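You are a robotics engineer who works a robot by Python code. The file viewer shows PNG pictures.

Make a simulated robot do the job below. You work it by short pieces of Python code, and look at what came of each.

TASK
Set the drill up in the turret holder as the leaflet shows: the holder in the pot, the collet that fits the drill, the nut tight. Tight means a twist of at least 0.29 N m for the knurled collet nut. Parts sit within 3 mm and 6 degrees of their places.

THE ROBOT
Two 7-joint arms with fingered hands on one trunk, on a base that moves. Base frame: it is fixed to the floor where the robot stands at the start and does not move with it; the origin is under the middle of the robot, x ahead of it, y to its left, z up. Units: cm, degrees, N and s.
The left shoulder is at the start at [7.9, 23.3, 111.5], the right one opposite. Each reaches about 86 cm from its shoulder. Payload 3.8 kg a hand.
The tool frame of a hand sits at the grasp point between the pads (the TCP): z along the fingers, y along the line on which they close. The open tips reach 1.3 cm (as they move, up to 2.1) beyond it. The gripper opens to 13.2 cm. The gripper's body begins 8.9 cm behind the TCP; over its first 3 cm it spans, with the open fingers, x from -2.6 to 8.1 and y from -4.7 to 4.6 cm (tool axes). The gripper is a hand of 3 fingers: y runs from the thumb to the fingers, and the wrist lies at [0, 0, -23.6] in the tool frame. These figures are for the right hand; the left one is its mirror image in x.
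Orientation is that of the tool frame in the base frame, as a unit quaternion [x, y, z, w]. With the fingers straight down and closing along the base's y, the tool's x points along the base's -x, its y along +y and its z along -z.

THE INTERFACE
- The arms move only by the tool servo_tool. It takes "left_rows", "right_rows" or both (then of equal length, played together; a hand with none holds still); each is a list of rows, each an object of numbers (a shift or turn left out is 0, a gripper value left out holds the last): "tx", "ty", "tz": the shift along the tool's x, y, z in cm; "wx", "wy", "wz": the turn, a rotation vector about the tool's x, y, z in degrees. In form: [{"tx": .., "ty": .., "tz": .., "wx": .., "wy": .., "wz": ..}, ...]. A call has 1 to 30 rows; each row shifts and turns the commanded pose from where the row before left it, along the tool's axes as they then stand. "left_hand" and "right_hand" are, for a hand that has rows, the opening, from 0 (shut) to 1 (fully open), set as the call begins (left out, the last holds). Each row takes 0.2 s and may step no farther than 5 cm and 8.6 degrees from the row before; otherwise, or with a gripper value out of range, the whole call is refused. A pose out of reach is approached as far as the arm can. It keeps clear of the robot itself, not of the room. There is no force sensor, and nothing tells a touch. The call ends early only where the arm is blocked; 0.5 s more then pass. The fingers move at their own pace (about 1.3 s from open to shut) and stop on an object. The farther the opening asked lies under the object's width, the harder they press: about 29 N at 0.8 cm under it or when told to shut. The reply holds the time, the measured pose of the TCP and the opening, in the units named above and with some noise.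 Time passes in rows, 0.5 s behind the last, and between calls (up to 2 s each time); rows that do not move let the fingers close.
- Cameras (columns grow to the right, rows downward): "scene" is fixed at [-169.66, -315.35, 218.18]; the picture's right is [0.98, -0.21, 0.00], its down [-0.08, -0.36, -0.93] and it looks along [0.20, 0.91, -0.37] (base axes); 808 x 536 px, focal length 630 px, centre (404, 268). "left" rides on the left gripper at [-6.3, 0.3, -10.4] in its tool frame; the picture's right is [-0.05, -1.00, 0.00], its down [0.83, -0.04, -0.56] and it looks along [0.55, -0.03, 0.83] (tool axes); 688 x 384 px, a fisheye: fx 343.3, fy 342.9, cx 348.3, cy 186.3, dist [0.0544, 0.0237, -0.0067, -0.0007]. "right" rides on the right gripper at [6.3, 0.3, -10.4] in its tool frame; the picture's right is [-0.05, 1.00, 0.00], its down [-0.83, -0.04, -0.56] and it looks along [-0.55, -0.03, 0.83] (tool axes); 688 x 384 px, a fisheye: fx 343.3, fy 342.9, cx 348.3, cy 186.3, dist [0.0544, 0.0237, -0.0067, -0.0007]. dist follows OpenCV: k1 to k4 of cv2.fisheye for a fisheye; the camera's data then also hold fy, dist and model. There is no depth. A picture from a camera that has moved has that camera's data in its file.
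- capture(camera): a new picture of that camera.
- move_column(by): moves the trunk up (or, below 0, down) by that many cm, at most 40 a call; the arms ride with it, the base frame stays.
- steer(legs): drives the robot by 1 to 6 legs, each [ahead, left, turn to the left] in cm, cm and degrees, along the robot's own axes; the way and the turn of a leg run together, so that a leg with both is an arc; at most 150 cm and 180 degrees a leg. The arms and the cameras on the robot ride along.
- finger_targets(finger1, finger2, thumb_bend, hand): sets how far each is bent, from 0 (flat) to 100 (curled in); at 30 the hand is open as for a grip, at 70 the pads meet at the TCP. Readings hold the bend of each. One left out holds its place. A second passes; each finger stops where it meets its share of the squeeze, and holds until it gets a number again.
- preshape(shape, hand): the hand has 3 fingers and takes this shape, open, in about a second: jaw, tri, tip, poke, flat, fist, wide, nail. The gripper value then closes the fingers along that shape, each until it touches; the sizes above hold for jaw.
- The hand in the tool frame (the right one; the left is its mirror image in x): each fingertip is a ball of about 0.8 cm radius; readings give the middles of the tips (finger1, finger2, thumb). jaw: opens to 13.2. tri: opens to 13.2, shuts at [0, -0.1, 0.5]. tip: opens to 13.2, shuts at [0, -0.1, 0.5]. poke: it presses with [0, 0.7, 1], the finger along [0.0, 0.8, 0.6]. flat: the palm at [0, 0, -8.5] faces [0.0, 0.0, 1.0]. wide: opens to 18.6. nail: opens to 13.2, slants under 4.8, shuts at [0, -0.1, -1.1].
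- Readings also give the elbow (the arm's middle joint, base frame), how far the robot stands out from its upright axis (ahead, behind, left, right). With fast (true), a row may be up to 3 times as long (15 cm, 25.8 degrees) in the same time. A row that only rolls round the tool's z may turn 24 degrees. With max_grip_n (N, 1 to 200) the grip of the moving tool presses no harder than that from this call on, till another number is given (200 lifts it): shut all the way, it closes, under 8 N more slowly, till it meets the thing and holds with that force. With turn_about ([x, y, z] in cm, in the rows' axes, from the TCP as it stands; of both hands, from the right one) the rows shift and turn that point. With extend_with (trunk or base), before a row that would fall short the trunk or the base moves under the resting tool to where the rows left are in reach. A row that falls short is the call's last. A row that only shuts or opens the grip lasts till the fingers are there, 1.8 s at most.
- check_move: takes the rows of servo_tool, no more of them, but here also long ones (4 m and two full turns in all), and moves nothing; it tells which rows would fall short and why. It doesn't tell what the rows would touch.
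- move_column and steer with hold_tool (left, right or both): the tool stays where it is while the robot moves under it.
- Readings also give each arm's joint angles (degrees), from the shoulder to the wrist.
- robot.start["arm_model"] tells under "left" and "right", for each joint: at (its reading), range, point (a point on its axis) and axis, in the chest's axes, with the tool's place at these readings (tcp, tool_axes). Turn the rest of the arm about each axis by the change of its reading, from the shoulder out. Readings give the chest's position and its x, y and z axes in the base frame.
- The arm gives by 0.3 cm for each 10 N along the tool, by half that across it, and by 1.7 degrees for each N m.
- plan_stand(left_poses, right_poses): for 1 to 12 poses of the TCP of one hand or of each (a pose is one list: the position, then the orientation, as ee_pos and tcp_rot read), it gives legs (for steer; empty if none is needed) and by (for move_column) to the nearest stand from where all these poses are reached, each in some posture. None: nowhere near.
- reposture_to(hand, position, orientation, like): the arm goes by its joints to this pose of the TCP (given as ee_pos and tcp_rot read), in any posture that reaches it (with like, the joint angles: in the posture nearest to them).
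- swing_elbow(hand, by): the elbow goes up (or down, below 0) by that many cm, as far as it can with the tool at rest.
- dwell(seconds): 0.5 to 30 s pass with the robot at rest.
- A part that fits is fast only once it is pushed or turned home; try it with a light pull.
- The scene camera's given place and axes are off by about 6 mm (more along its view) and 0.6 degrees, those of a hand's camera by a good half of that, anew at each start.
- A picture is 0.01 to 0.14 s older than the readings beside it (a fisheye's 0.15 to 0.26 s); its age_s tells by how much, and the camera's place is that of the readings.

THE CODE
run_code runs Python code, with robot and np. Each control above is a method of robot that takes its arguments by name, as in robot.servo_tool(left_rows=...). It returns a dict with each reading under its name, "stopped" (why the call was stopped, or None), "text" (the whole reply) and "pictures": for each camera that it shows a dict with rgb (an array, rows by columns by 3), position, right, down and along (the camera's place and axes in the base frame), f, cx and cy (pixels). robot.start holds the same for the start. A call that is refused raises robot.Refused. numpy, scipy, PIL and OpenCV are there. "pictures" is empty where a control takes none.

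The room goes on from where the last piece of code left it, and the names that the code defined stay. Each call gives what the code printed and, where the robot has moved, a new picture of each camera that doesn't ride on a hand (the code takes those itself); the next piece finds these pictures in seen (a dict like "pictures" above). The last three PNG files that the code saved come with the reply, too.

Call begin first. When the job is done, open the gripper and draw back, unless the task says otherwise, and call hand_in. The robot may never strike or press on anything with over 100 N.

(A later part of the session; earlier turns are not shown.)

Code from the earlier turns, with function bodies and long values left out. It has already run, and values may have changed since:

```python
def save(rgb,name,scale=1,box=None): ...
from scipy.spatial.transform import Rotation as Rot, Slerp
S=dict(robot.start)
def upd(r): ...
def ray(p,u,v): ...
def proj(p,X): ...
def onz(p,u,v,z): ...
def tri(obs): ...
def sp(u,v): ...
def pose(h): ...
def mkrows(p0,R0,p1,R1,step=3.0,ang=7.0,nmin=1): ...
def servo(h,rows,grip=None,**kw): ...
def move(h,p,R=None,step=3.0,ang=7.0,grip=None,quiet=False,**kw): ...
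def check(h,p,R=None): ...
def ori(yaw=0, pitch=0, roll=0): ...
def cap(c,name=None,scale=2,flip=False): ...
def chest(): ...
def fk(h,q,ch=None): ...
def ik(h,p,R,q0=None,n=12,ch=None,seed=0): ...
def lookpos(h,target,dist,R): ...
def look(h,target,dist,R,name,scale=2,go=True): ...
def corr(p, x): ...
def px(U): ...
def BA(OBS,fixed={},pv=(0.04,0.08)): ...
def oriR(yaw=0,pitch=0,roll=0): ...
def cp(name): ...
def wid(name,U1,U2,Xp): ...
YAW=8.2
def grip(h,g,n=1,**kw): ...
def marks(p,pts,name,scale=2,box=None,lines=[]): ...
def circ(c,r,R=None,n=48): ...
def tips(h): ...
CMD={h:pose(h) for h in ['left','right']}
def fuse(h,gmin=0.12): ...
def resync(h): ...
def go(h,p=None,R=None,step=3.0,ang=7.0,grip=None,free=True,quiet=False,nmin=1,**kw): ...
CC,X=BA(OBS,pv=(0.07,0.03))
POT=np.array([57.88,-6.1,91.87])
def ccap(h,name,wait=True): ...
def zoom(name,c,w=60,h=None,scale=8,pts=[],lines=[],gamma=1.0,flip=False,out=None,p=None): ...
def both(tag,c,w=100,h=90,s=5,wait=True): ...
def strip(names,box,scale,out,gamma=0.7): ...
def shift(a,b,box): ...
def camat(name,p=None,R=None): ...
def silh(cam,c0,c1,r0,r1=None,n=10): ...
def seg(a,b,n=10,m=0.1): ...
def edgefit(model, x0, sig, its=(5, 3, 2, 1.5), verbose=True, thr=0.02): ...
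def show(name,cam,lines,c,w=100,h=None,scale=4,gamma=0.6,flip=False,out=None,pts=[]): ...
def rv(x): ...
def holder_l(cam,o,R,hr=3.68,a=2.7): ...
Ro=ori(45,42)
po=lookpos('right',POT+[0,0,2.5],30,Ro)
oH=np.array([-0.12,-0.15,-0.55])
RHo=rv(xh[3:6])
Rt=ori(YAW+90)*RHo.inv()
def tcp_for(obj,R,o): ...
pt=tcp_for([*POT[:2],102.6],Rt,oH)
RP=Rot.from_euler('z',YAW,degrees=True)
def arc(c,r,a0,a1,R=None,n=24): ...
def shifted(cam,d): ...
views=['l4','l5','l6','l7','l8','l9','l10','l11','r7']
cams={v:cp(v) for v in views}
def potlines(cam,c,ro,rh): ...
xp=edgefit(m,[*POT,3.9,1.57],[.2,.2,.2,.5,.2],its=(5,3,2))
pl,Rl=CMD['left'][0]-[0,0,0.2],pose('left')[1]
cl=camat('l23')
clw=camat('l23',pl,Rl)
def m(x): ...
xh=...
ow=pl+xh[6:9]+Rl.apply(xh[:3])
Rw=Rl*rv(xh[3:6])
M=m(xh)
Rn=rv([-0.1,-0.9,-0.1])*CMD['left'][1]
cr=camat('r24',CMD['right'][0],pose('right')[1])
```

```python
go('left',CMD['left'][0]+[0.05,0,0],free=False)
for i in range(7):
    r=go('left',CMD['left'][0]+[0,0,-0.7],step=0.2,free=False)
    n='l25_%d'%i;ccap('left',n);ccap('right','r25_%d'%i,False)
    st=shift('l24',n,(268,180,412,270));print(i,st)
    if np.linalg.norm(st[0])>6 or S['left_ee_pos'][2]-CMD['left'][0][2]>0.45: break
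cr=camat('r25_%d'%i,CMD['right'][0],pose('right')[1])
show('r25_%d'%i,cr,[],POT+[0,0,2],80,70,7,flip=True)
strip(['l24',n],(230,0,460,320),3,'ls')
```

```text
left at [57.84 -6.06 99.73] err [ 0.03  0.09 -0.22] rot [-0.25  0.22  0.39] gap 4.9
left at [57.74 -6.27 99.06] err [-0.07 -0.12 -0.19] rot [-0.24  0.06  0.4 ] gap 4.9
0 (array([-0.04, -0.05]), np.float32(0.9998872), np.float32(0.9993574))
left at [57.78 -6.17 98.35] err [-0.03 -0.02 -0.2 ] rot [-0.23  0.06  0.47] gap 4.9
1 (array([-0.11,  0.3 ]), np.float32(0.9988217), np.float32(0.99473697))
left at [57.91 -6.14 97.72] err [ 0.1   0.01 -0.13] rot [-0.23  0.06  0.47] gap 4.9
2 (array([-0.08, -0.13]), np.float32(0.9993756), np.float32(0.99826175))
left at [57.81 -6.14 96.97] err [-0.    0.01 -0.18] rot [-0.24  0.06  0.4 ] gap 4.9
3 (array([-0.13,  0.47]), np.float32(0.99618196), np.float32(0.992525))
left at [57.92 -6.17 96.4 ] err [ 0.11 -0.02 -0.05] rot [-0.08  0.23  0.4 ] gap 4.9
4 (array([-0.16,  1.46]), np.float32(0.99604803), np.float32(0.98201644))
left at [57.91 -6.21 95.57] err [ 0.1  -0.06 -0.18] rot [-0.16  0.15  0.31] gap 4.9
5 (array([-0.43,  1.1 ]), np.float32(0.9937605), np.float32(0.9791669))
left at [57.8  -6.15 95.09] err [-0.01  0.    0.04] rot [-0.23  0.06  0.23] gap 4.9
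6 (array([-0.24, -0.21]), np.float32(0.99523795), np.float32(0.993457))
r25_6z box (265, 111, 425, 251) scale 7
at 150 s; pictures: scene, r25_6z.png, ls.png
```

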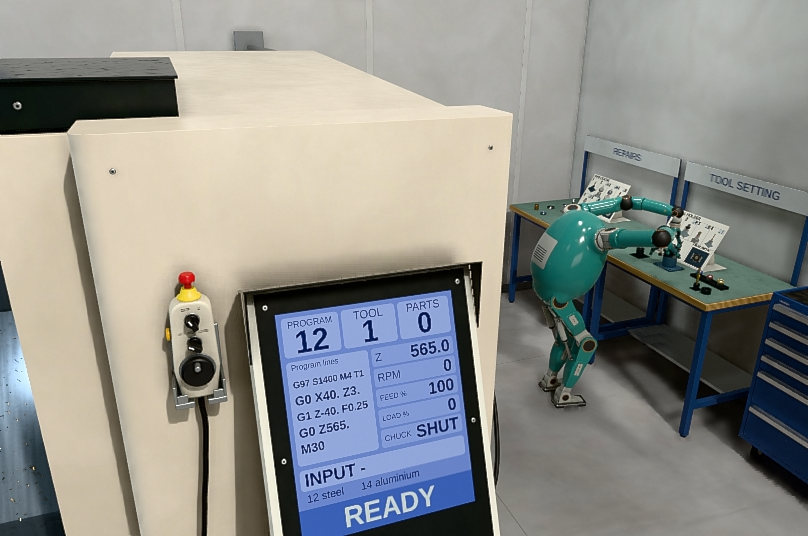

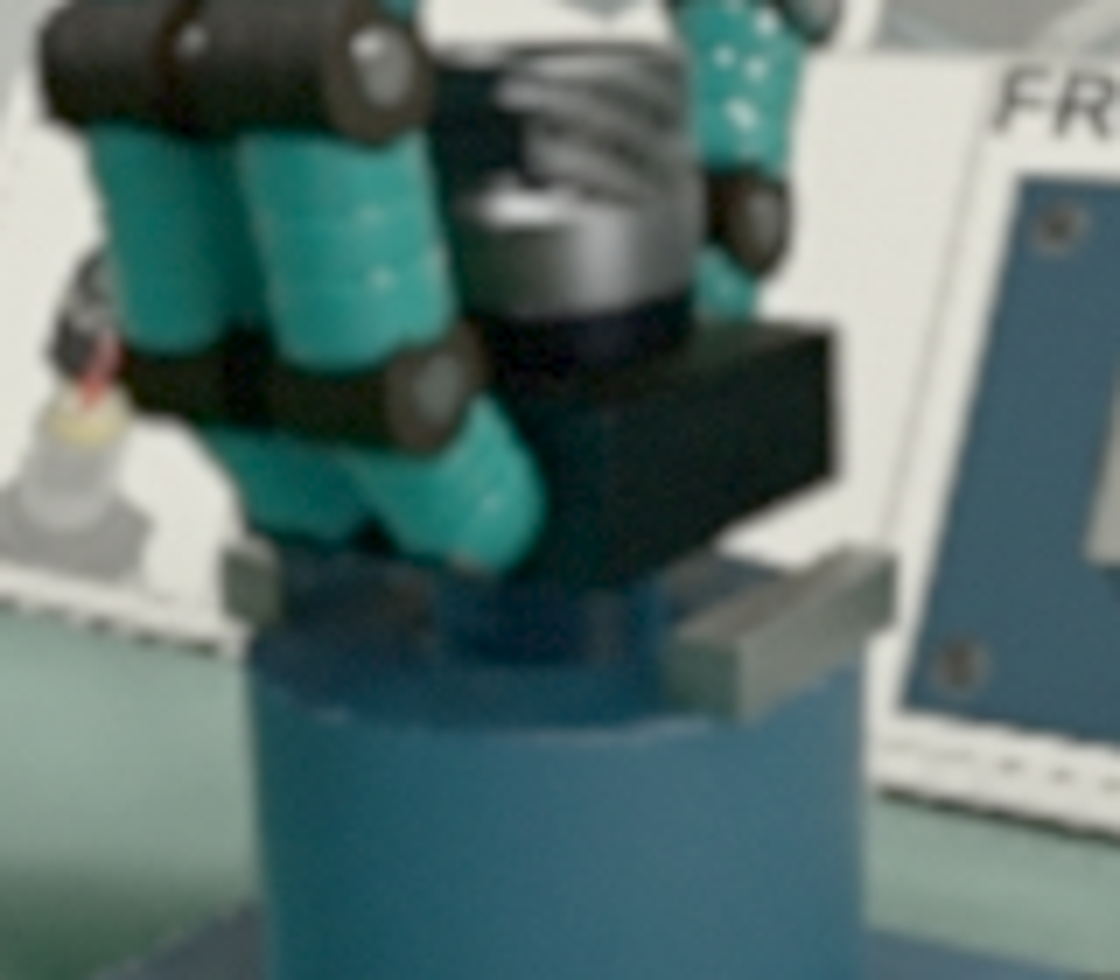

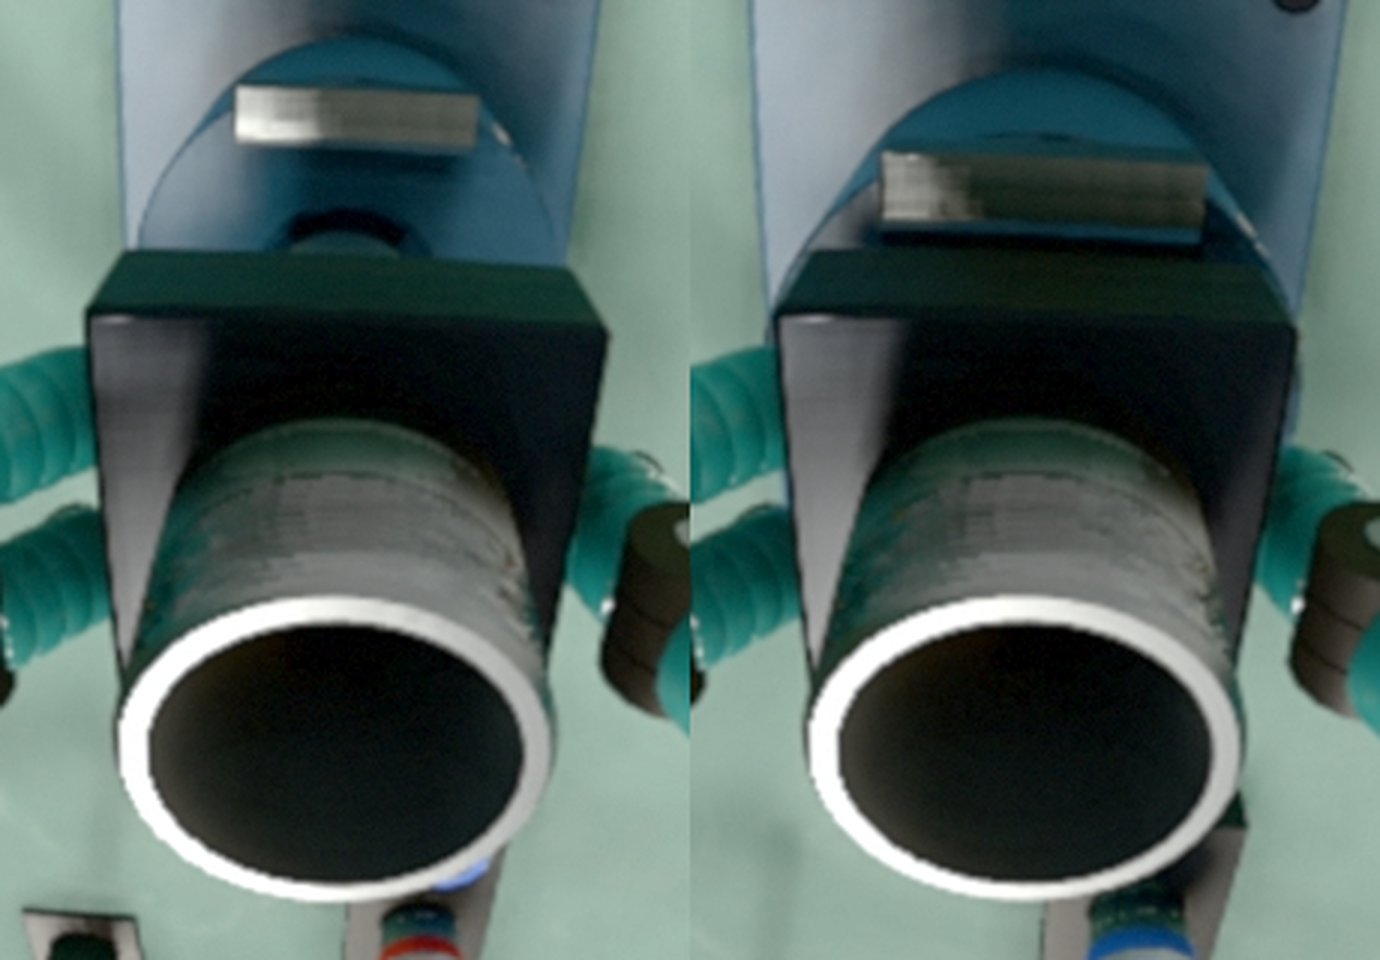

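```python
for i in range(6):
    r=go('left',CMD['left'][0]+[0,0,-0.38],step=0.15,free=False)
    n='l26_%d'%i;ccap('left',n);ccap('right','r26_%d'%i,False)
    st=shift('l24',n,(268,180,412,270));print(i,CMD['left'][0][2],st,'R:',shift('r25_6' if i==0 else 'r26_%d'%(i-1),'r26_%d'%i,(300,175,345,225))[0])
    if np.linalg.norm(st[0])>8 or S['left_ee_pos'][2]-CMD['left'][0][2]>0.5: break
cr=camat('r26_%d'%i,CMD['right'][0],pose('right')[1])
show('r26_%d'%i,cr,[],POT+[0,0,2],80,70,7,flip=True)
strip(['l24',n],(230,0,460,320),3,'ls')
```

```text
left at [57.79 -6.06 94.59] err [-0.02  0.09 -0.08] rot [-0.23  0.06  0.23] gap 4.93
0 94.67261664288147 (array([ 0.03, -1.61]), np.float32(0.99772996), np.float32(1.0042503)) R: [ 0.51 -4.16]
left at [57.72 -6.21 94.29] err [-0.09 -0.06 -0.  ] rot [-0.07  0.07  0.4 ] gap 4.93
1 94.29261664288147 (array([-0.17,  0.8 ]), np.float32(0.9954733), np.float32(0.98972005)) R: [-1.   -5.62]
left at [57.79 -6.18 93.85] err [-0.02 -0.03 -0.06] rot [-0.07  0.07  0.31] gap 4.93
2 93.91261664288147 (array([ 0.  , -0.39]), np.float32(0.99609655), np.float32(0.99318445)) R: [-0.69 -4.15]
left at [57.72 -6.17 93.52] err [-0.09 -0.02 -0.01] rot [-0.15 -0.02  0.4 ] gap 4.93
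3 93.53261664288148 (array([-0.2,  1.5]), np.float32(0.9951002), np.float32(0.98126113)) R: [-0.22 -2.81]
left at [57.74 -6.17 93.49] err [-0.07 -0.02  0.34] rot [-0.15 -0.02  0.23] gap 4.93
4 93.15261664288148 (array([-0.67,  2.43]), np.float32(0.999321), np.float32(0.9870487)) R: [-0.6  -0.12]
left at [57.77 -6.19 93.49] err [-0.04 -0.04  0.72] rot [-0.3  -0.19  0.4 ] gap 4.93
5 92.77261664288149 (array([0.13, 3.96]), np.float32(0.9997531), np.float32(0.97793823)) R: [-0.05 -0.08]
r26_5z box (265, 112, 425, 252) scale 7
at 158 s; pictures: scene, r26_5z.png, ls.png
```

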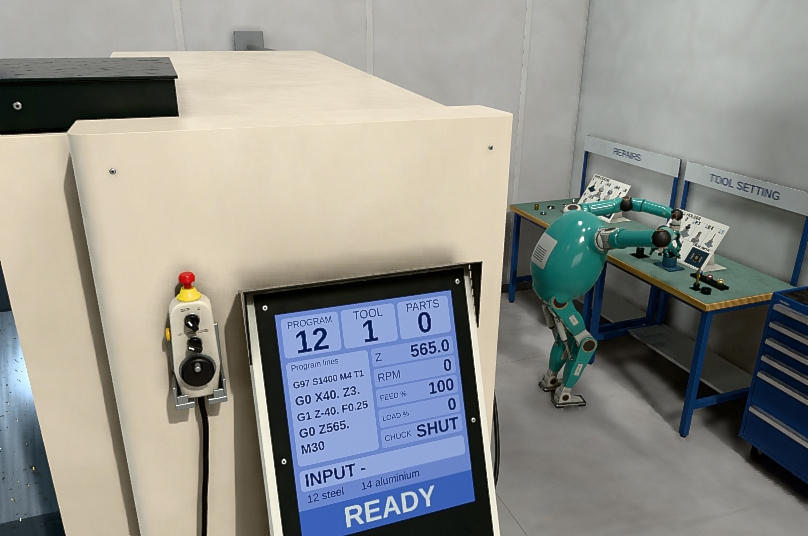

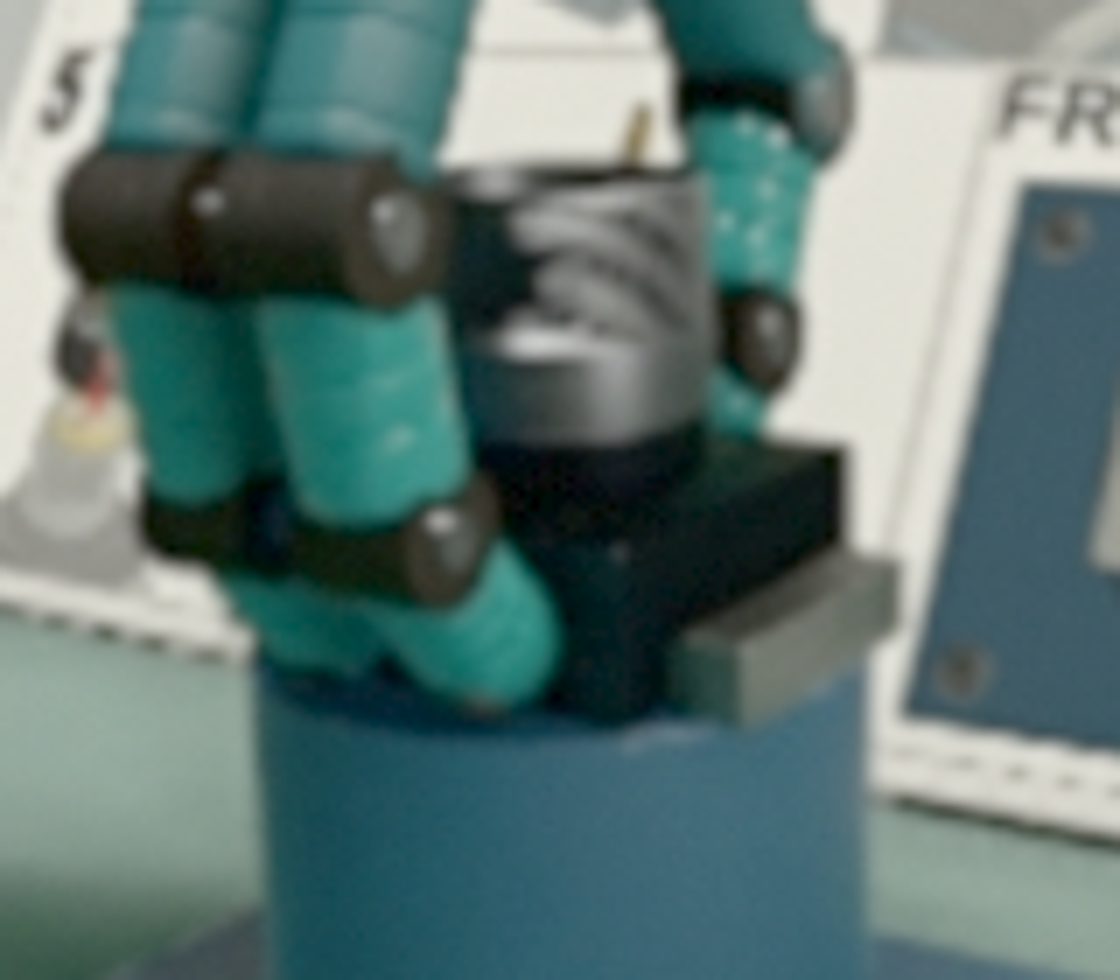

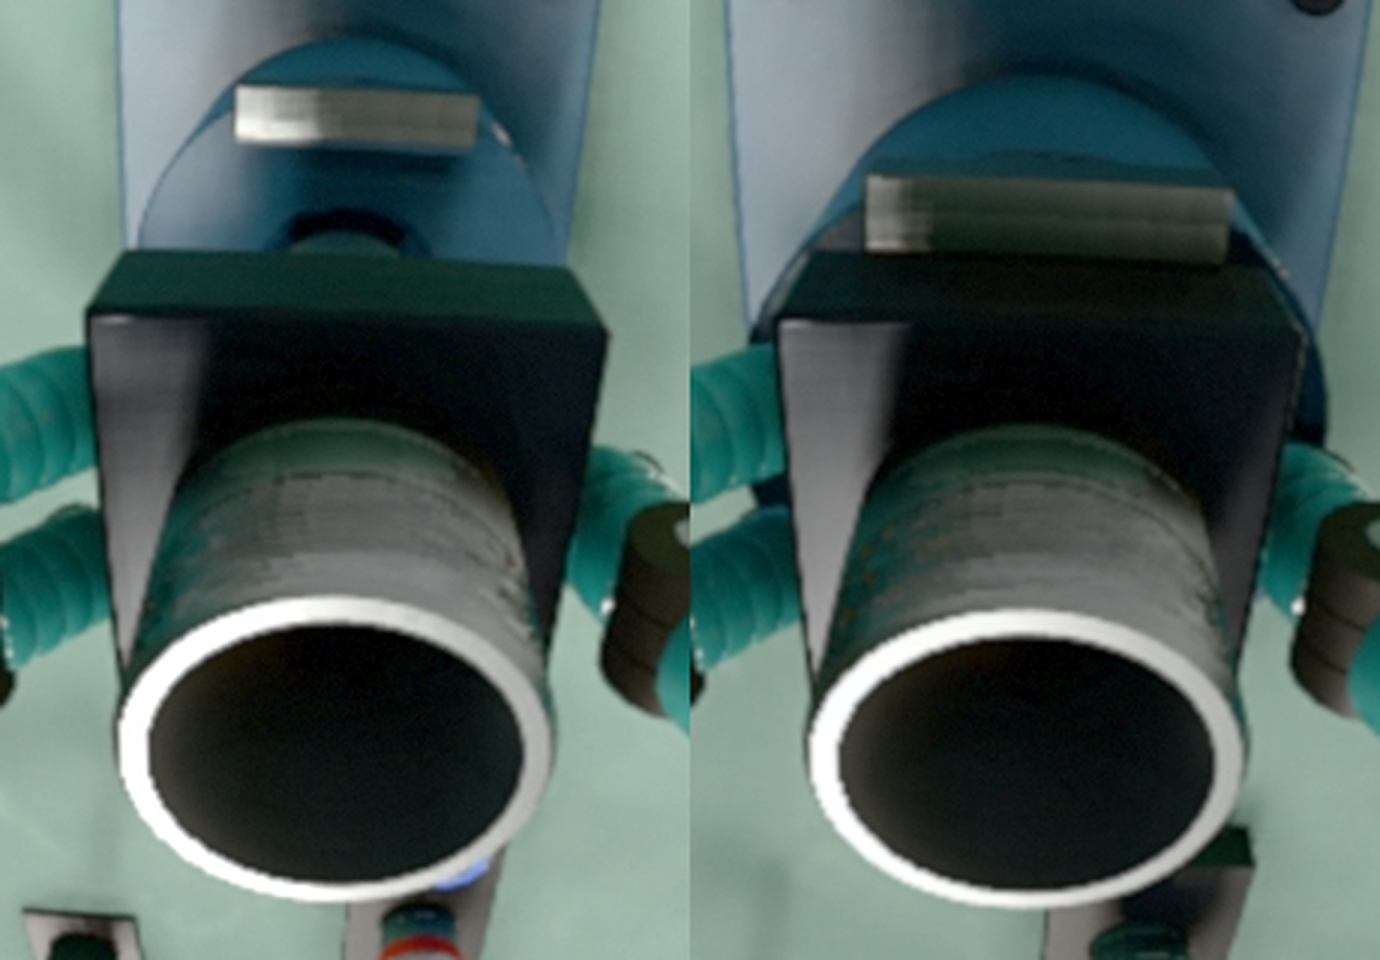

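```python
go('left',[*CMD['left'][0][:2],93.5],step=0.2,free=False)
grip('left',0.62)
go('left',CMD['left'][0]+[0,0,9],step=1.5)
ccap('left','l27');ccap('right','r27',False)
marks(cp('l27'),[X[k] for k in 'ABCDH'],'l27')
show('r27',cp('r27'),[],POT+[0,0,2],80,70,7,flip=True)
```

```text
left at [57.73 -6.14 93.53] err [-0.08  0.01  0.03] rot [-0.15 -0.02  0.31] gap 4.93
left 0.62 gap 8.02 tips [[-1.23, 4.76, 0.55], [1.19, 4.87, 0.45], [-0.02, -5.04, 0.41]] bend [46.0, 46.0, 46.0] pos [57.72, -6.15, 93.54]
left at [ 57.83  -6.23 102.45] err [ 0.02 -0.08 -0.05] rot [-0.23  0.06  0.23] gap 8.01
r27z box (265, 110, 425, 250) scale 7
at 163 s; pictures: scene, l27.png, r27z.png
```

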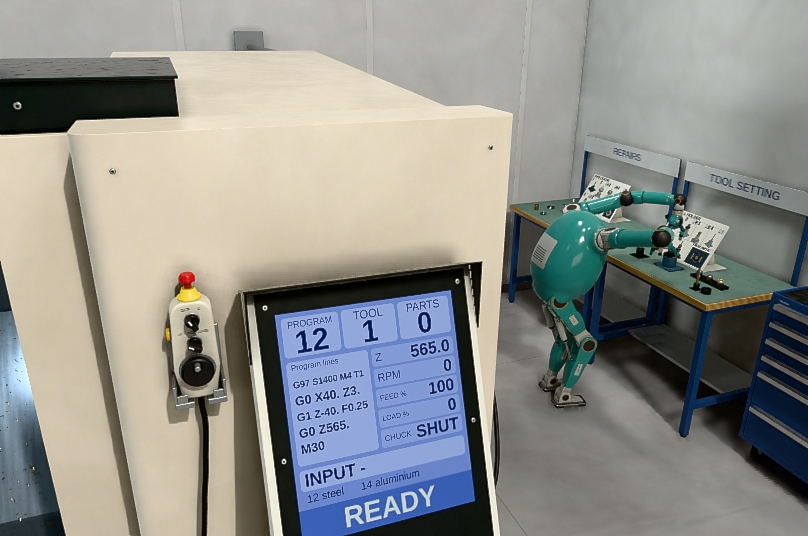

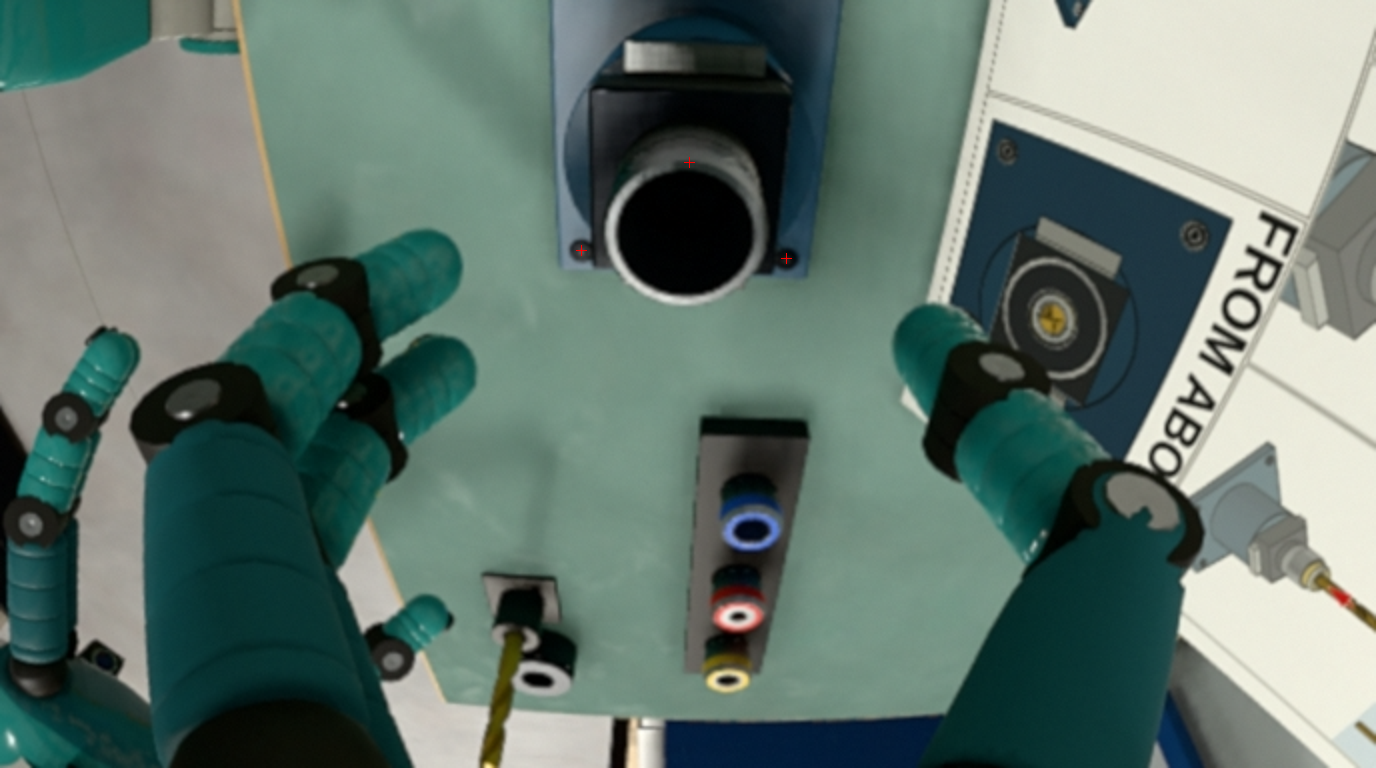

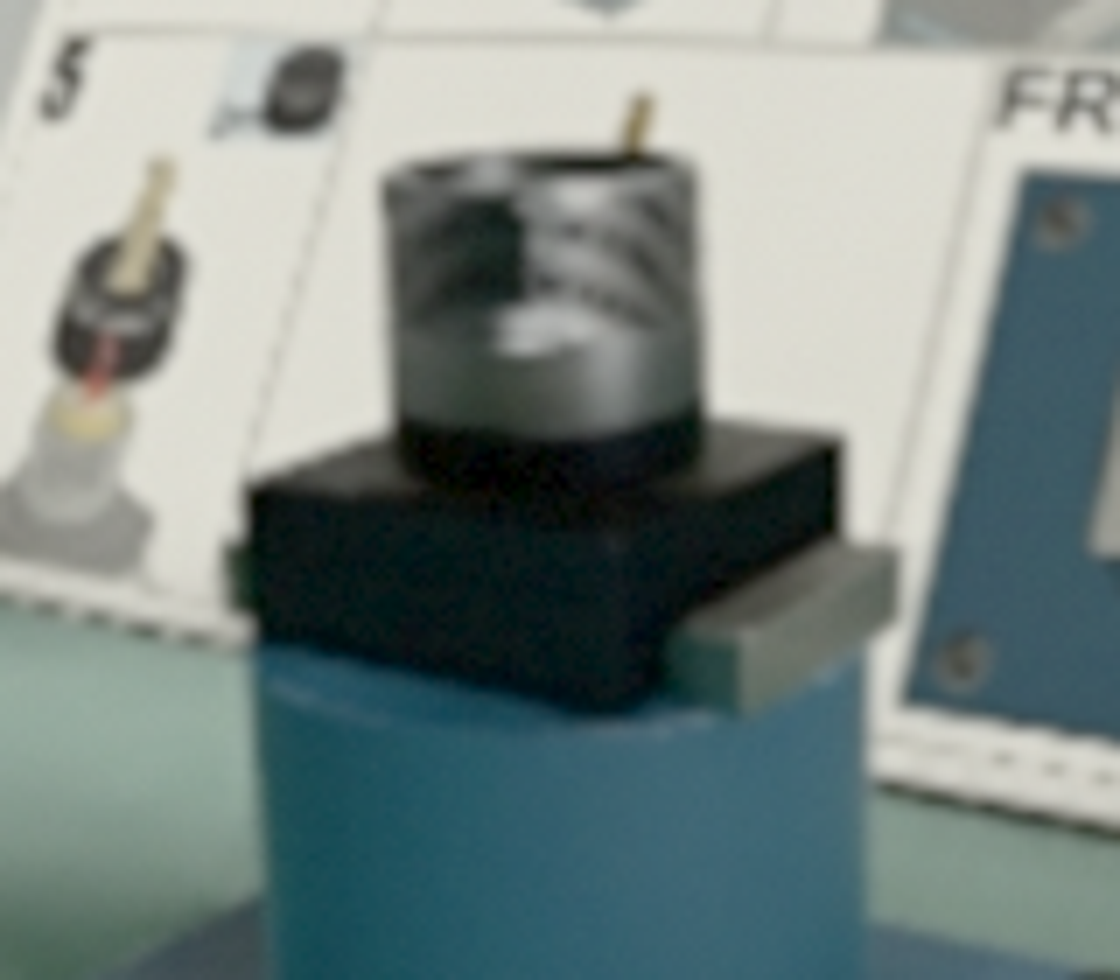

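```python
go('left',[54,3,108],ori(110,0))
Ro=oriR(-55,42);po=lookpos('left',POT+[0,0,7],28,Ro);print(po)
check('left',po,Ro)
show('r6',cp('r6'),[circ(X['Y'],1.3),circ(X['Y']-[0,0,0.8],1.58)],X['Y']-[0,0,1],35,35,12,flip=True)
show('l27',cp('l27'),[],X['Bl']-[0,0,1],35,35,12,flip=True)
show('l3',cp('l3'),[],np.array([274,115]),35,35,12)
```

```text
left at [ 54.08   3.2  108.11] err [0.08 0.2  0.11] rot [0.07 0.09 0.11] gap 8.01
[ 48.6    6.31 102.26]
every row is in reach
left fingertips at the last pose, as now bent (base frame): [[44.3, 3.8, 100.9], [45.3, 2.3, 102.5], [52.8, 8.7, 101.8]]
r6z box (289, 173, 359, 243) scale 12
l27z box (339, 222, 409, 292) scale 12
l3z box (239, 80, 309, 150) scale 12
at 164 s; pictures: scene, r6z.png, l27z.png, l3z.png
```

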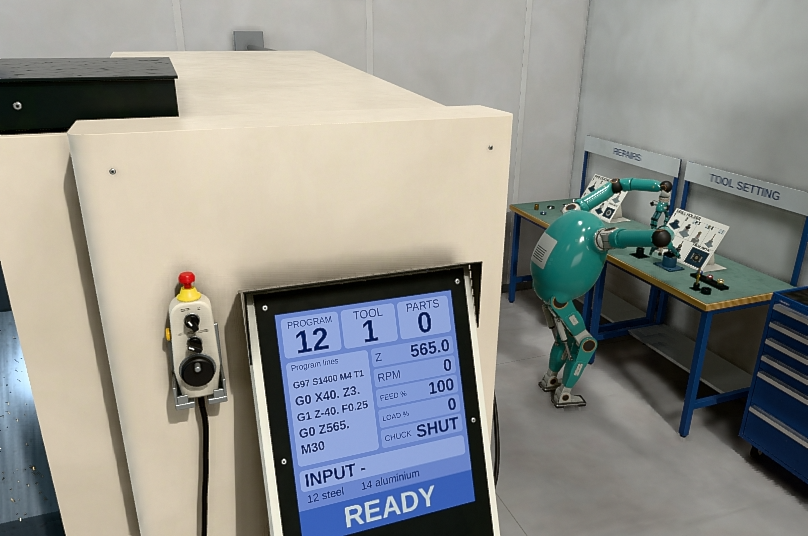

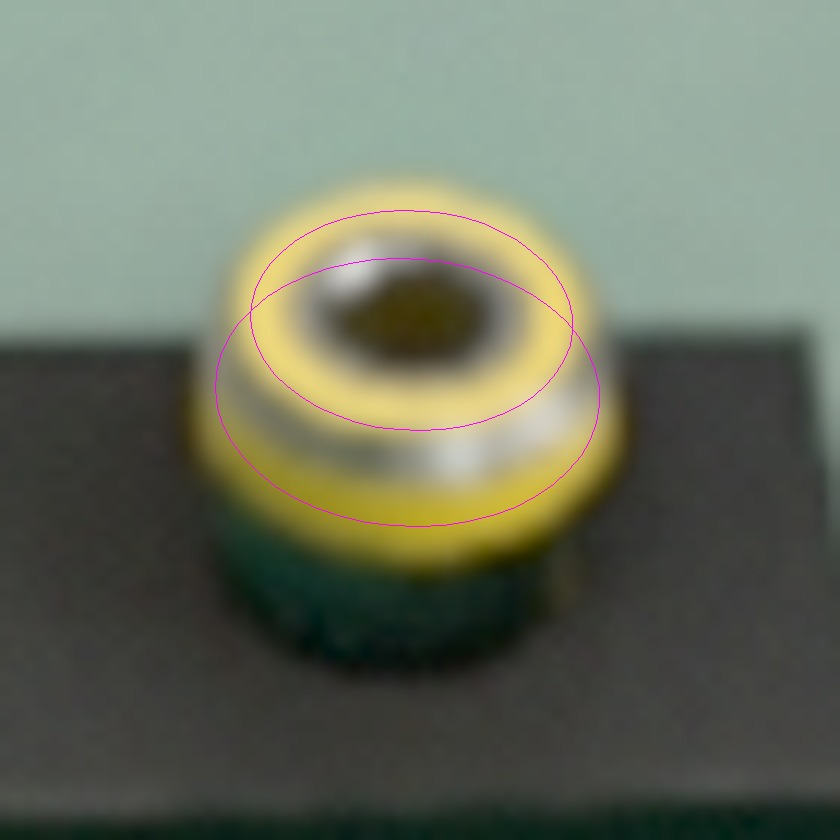

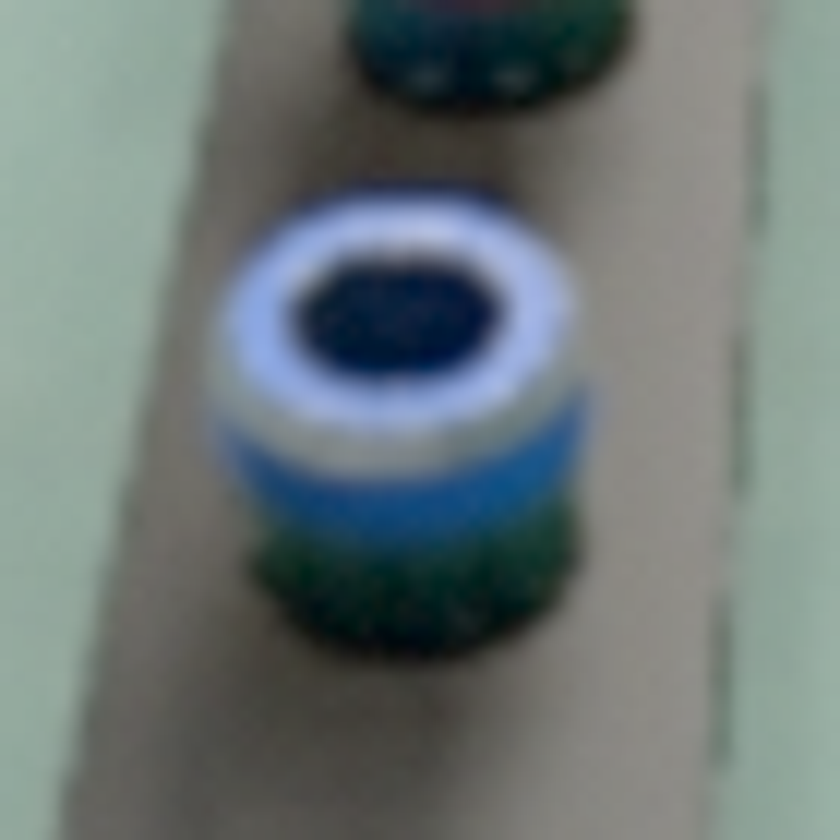

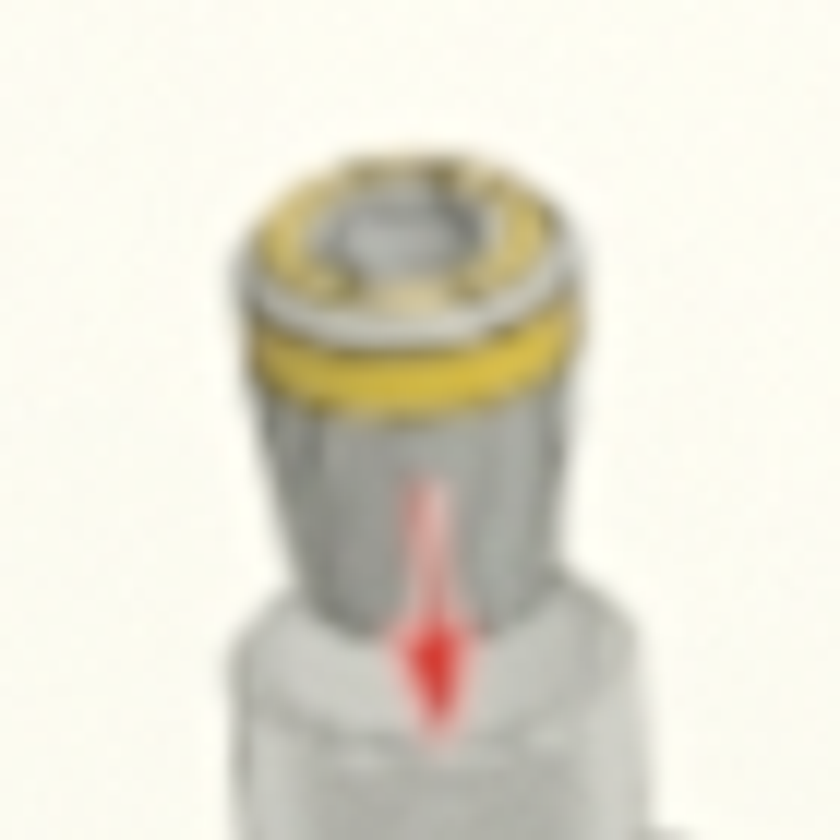

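```python
go('left',po+[0,0,3],Ro);go('left',po,Ro);OBSL=(po,Ro)
go('right',[48,-22,107],ori(80,20))
RC=ori(170)
go('right',[58,-32,106],ori(150),grip=0.47)
YC=X['Y'].copy()
go('right',[*YC[:2],100],RC)
go('right',[*YC[:2],96],RC);go('right',[*YC[:2],93],RC)
print(S['right_joint angles'],S['right_fingertips'])
ccap('right','r28');ccap('left','l28',False)
cr=camat('r28',CMD['right'][0],pose('right')[1])
marks(cr,list(tips('right'))+[YC],'r28',lines=[circ(YC,1.47),circ(YC-[0,0,0.7],1.68)])
marks(cp('l28'),[X[k] for k in 'ABCD'],'l28')
```

```text
left at [ 48.87   6.22 105.51] err [ 0.27 -0.09  0.25] rot [ 0.03 -0.04  0.02] gap 8.01
left at [ 48.79   6.13 102.26] err [ 0.19 -0.18 -0.  ] rot [ 0.11  0.16 -0.24] gap 8.01
right at [ 47.89 -21.75 107.36] err [-0.11  0.25  0.36] rot [-0.15 -0.25 -0.18] gap 13.2
right at [ 58.02 -32.05 105.78] err [ 0.02 -0.05 -0.22] rot [-0.05  0.25  0.34] gap 6.15
right at [ 66.49 -39.67 100.18] err [-0.25  0.01  0.18] rot [-0.13 -0.22  0.02] gap 6.15
right at [ 66.49 -39.66  96.2 ] err [-0.25  0.02  0.2 ] rot [-0.25 -0.21  0.02] gap 6.15
right at [ 66.85 -39.52  93.08] err [0.11 0.16 0.08] rot [-0.25 -0.21  0.02] gap 6.15
[114.5, 56.2, -91.0, 33.2, -73.7, 90.4, -78.7] [[1.19, 3.87, 0.46], [-1.2, 3.92, 0.46], [-0.05, -4.01, 0.41]]
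at 175 s; pictures: scene, r28.png, l28.png
```

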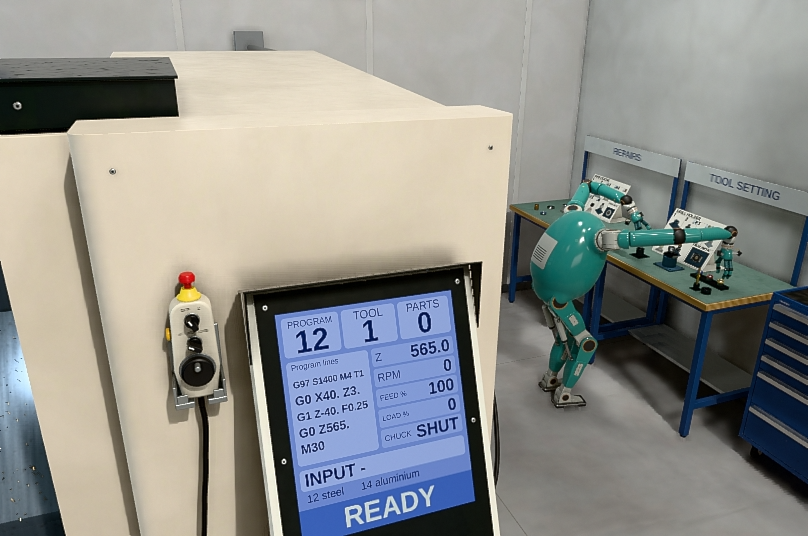

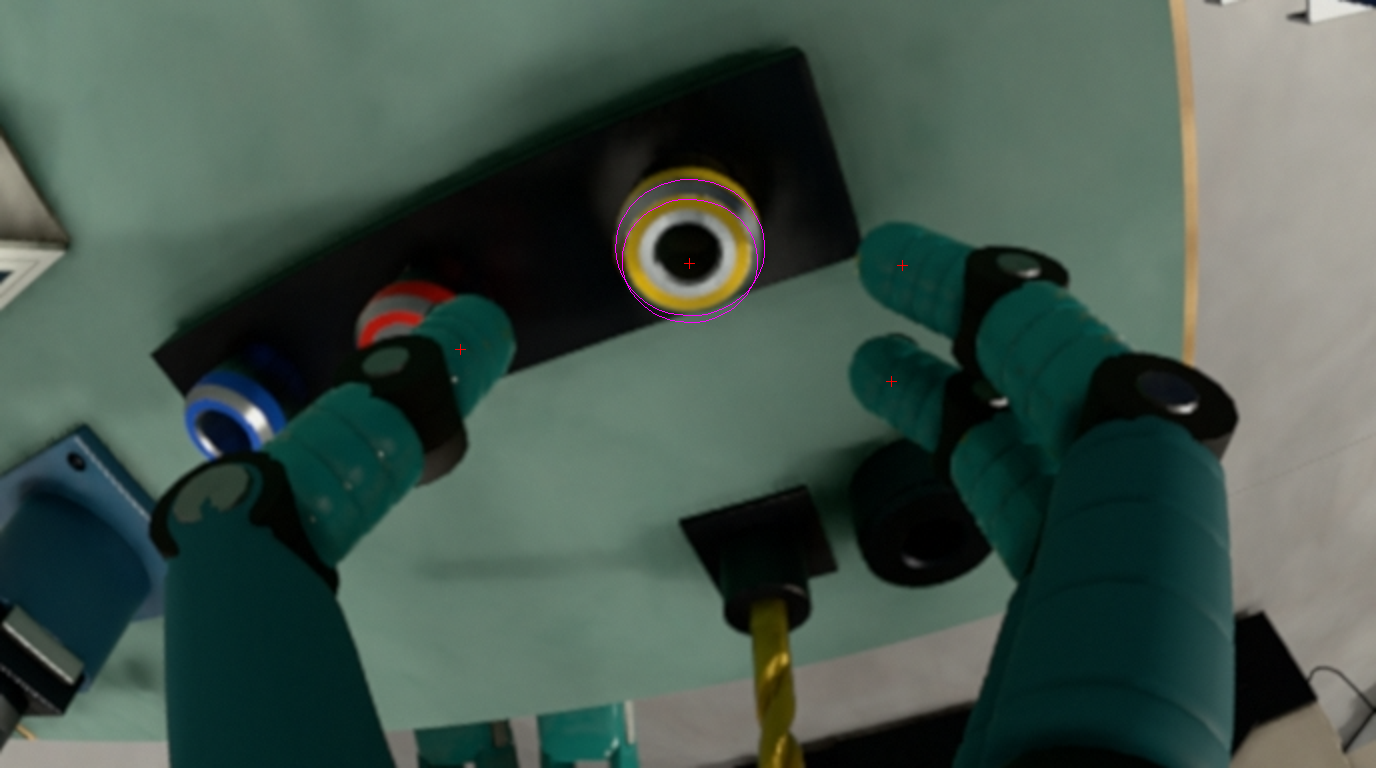

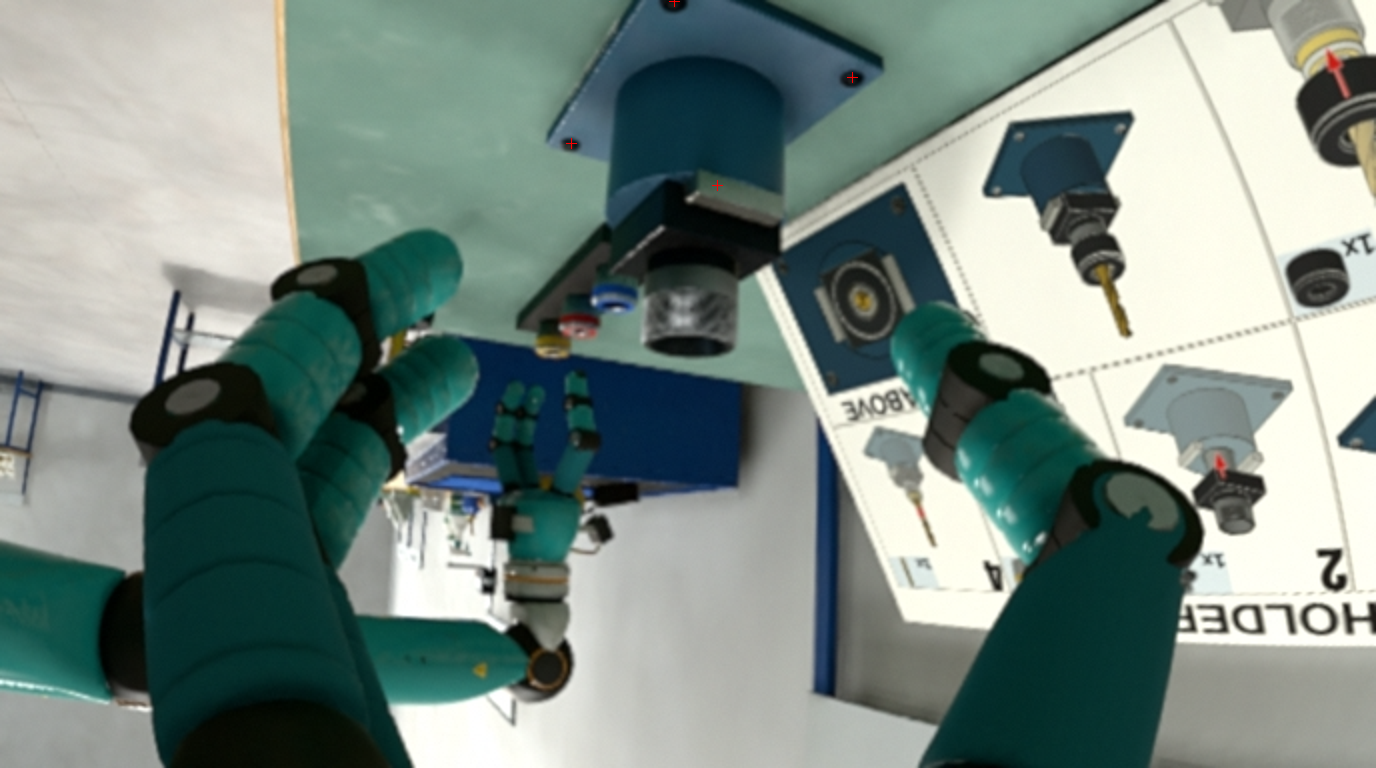

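```python
def m(x): return [(cr,circ(x[:3],x[3])),(cr,circ(x[:3],x[4])),(cr,circ(x[:3],x[5]))]
c0=onz(cr,*px((688,254)),89.35)
xc=edgefit(m,[*c0,0.76,1.1,1.45],[.2,.2,.05,.1,.1,.1],its=(2,2,1.5))
YC=xc[:3]
pt=np.array([*YC[:2],89.1])-RC.apply([0,0.12,0])
go('right',[*pt[:2],91.5],RC,grip=0.41,nmin=2)
go('right',pt,RC,step=0.8)
ccap('right','r29');ccap('left','l29',False)
cr=camat('r29',CMD['right'][0],pose('right')[1])
marks(cr,list(tips('right'))+[YC],'r29',lines=[circ(YC,1.45),circ(YC-[0,0,0.7],1.68)])
show('l29',cp('l29'),[],YC,40,40,10,flip=True)
```

```text
fit [ 66.91 -39.67  89.35   0.73   1.07   1.38] sd [0.02 0.01 0.05 0.   0.01 0.01] rms px 0.19 n 144
right at [ 66.88 -39.51  91.44] err [-0.05  0.04 -0.06] rot [-0.25 -0.21  0.02] gap 5.41
right at [ 66.84 -39.52  89.05] err [-0.09  0.03 -0.05] rot [-0.09  0.24  0.02] gap 5.46
l29z box (236, 135, 316, 215) scale 10
at 177 s; pictures: scene, r29.png, l29z.png
```

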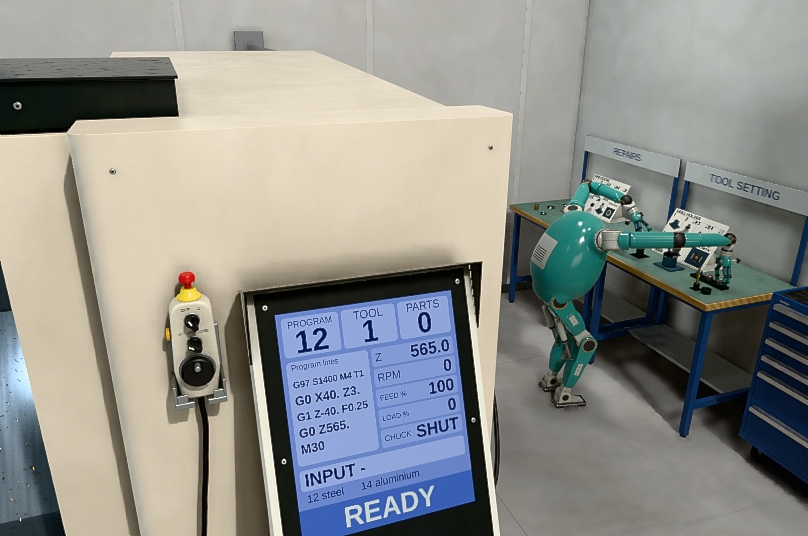

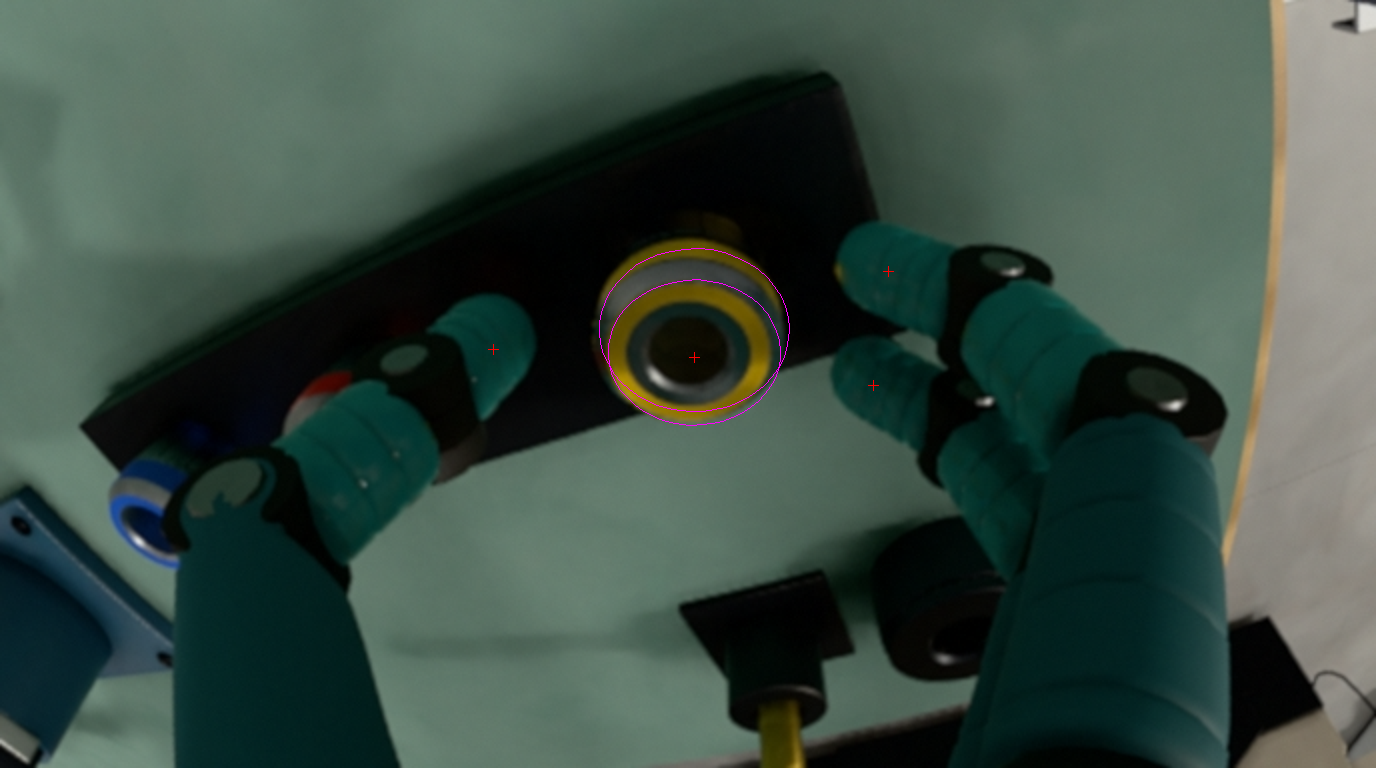

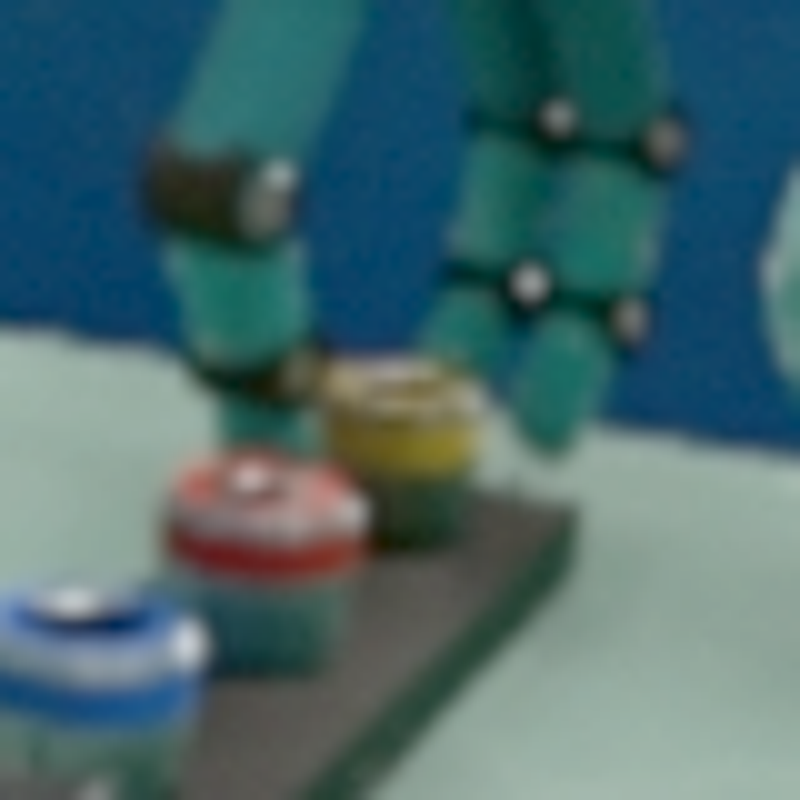

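```python
grip('right',0.3)
grip('right',0.0,n=5,max_grip_n=14)
ccap('right','r30')
go('right',CMD['right'][0]+[0,0,0.8],step=0.2,free=False)
ccap('right','r31');BX=(305,125,385,205);print(shift('r30','r31',BX))
go('right',CMD['right'][0]+[0,0,2.2],step=0.3,free=False)
ccap('right','r32');print(shift('r31','r32',BX));ccap('left','l32',False)
strip(['r30','r31','r32'],(250,90,440,250),2.5,'rs')
show('l32',cp('l32'),[],YC+[0,0,2],40,40,10,flip=True)
print(S['right_fingertips'])
```

```text
right 0.3 gap 4.0 tips [[1.29, 2.66, 0.54], [-1.23, 2.73, 0.5], [0.0, -2.88, 0.39]] bend [59.0, 59.0, 58.0] pos [66.84, -39.55, 89.08]
right 0.0 gap 2.36 tips [[1.21, 2.08, 0.51], [-1.16, 2.04, 0.5], [0.07, -1.95, 0.39]] bend [63.0, 63.0, 63.0] pos [66.85, -39.54, 89.05]
right at [ 66.89 -39.59  89.94] err [-0.03 -0.04  0.05] rot [-0.08  0.21  0.01] gap 2.36
(array([ 0.18, -0.23]), np.float32(1.0098019), np.float32(0.9894773))
right at [ 66.92 -39.6   92.02] err [-0.   -0.05 -0.07] rot [-0.08  0.21  0.01] gap 2.36
(array([ 0.1 , -0.13]), np.float32(0.99878746), np.float32(1.00062))
l32z box (235, 145, 315, 225) scale 10
[[1.21, 2.08, 0.51], [-1.16, 2.04, 0.5], [0.07, -1.95, 0.39]]
at 185 s; pictures: scene, rs.png, l32z.png
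```

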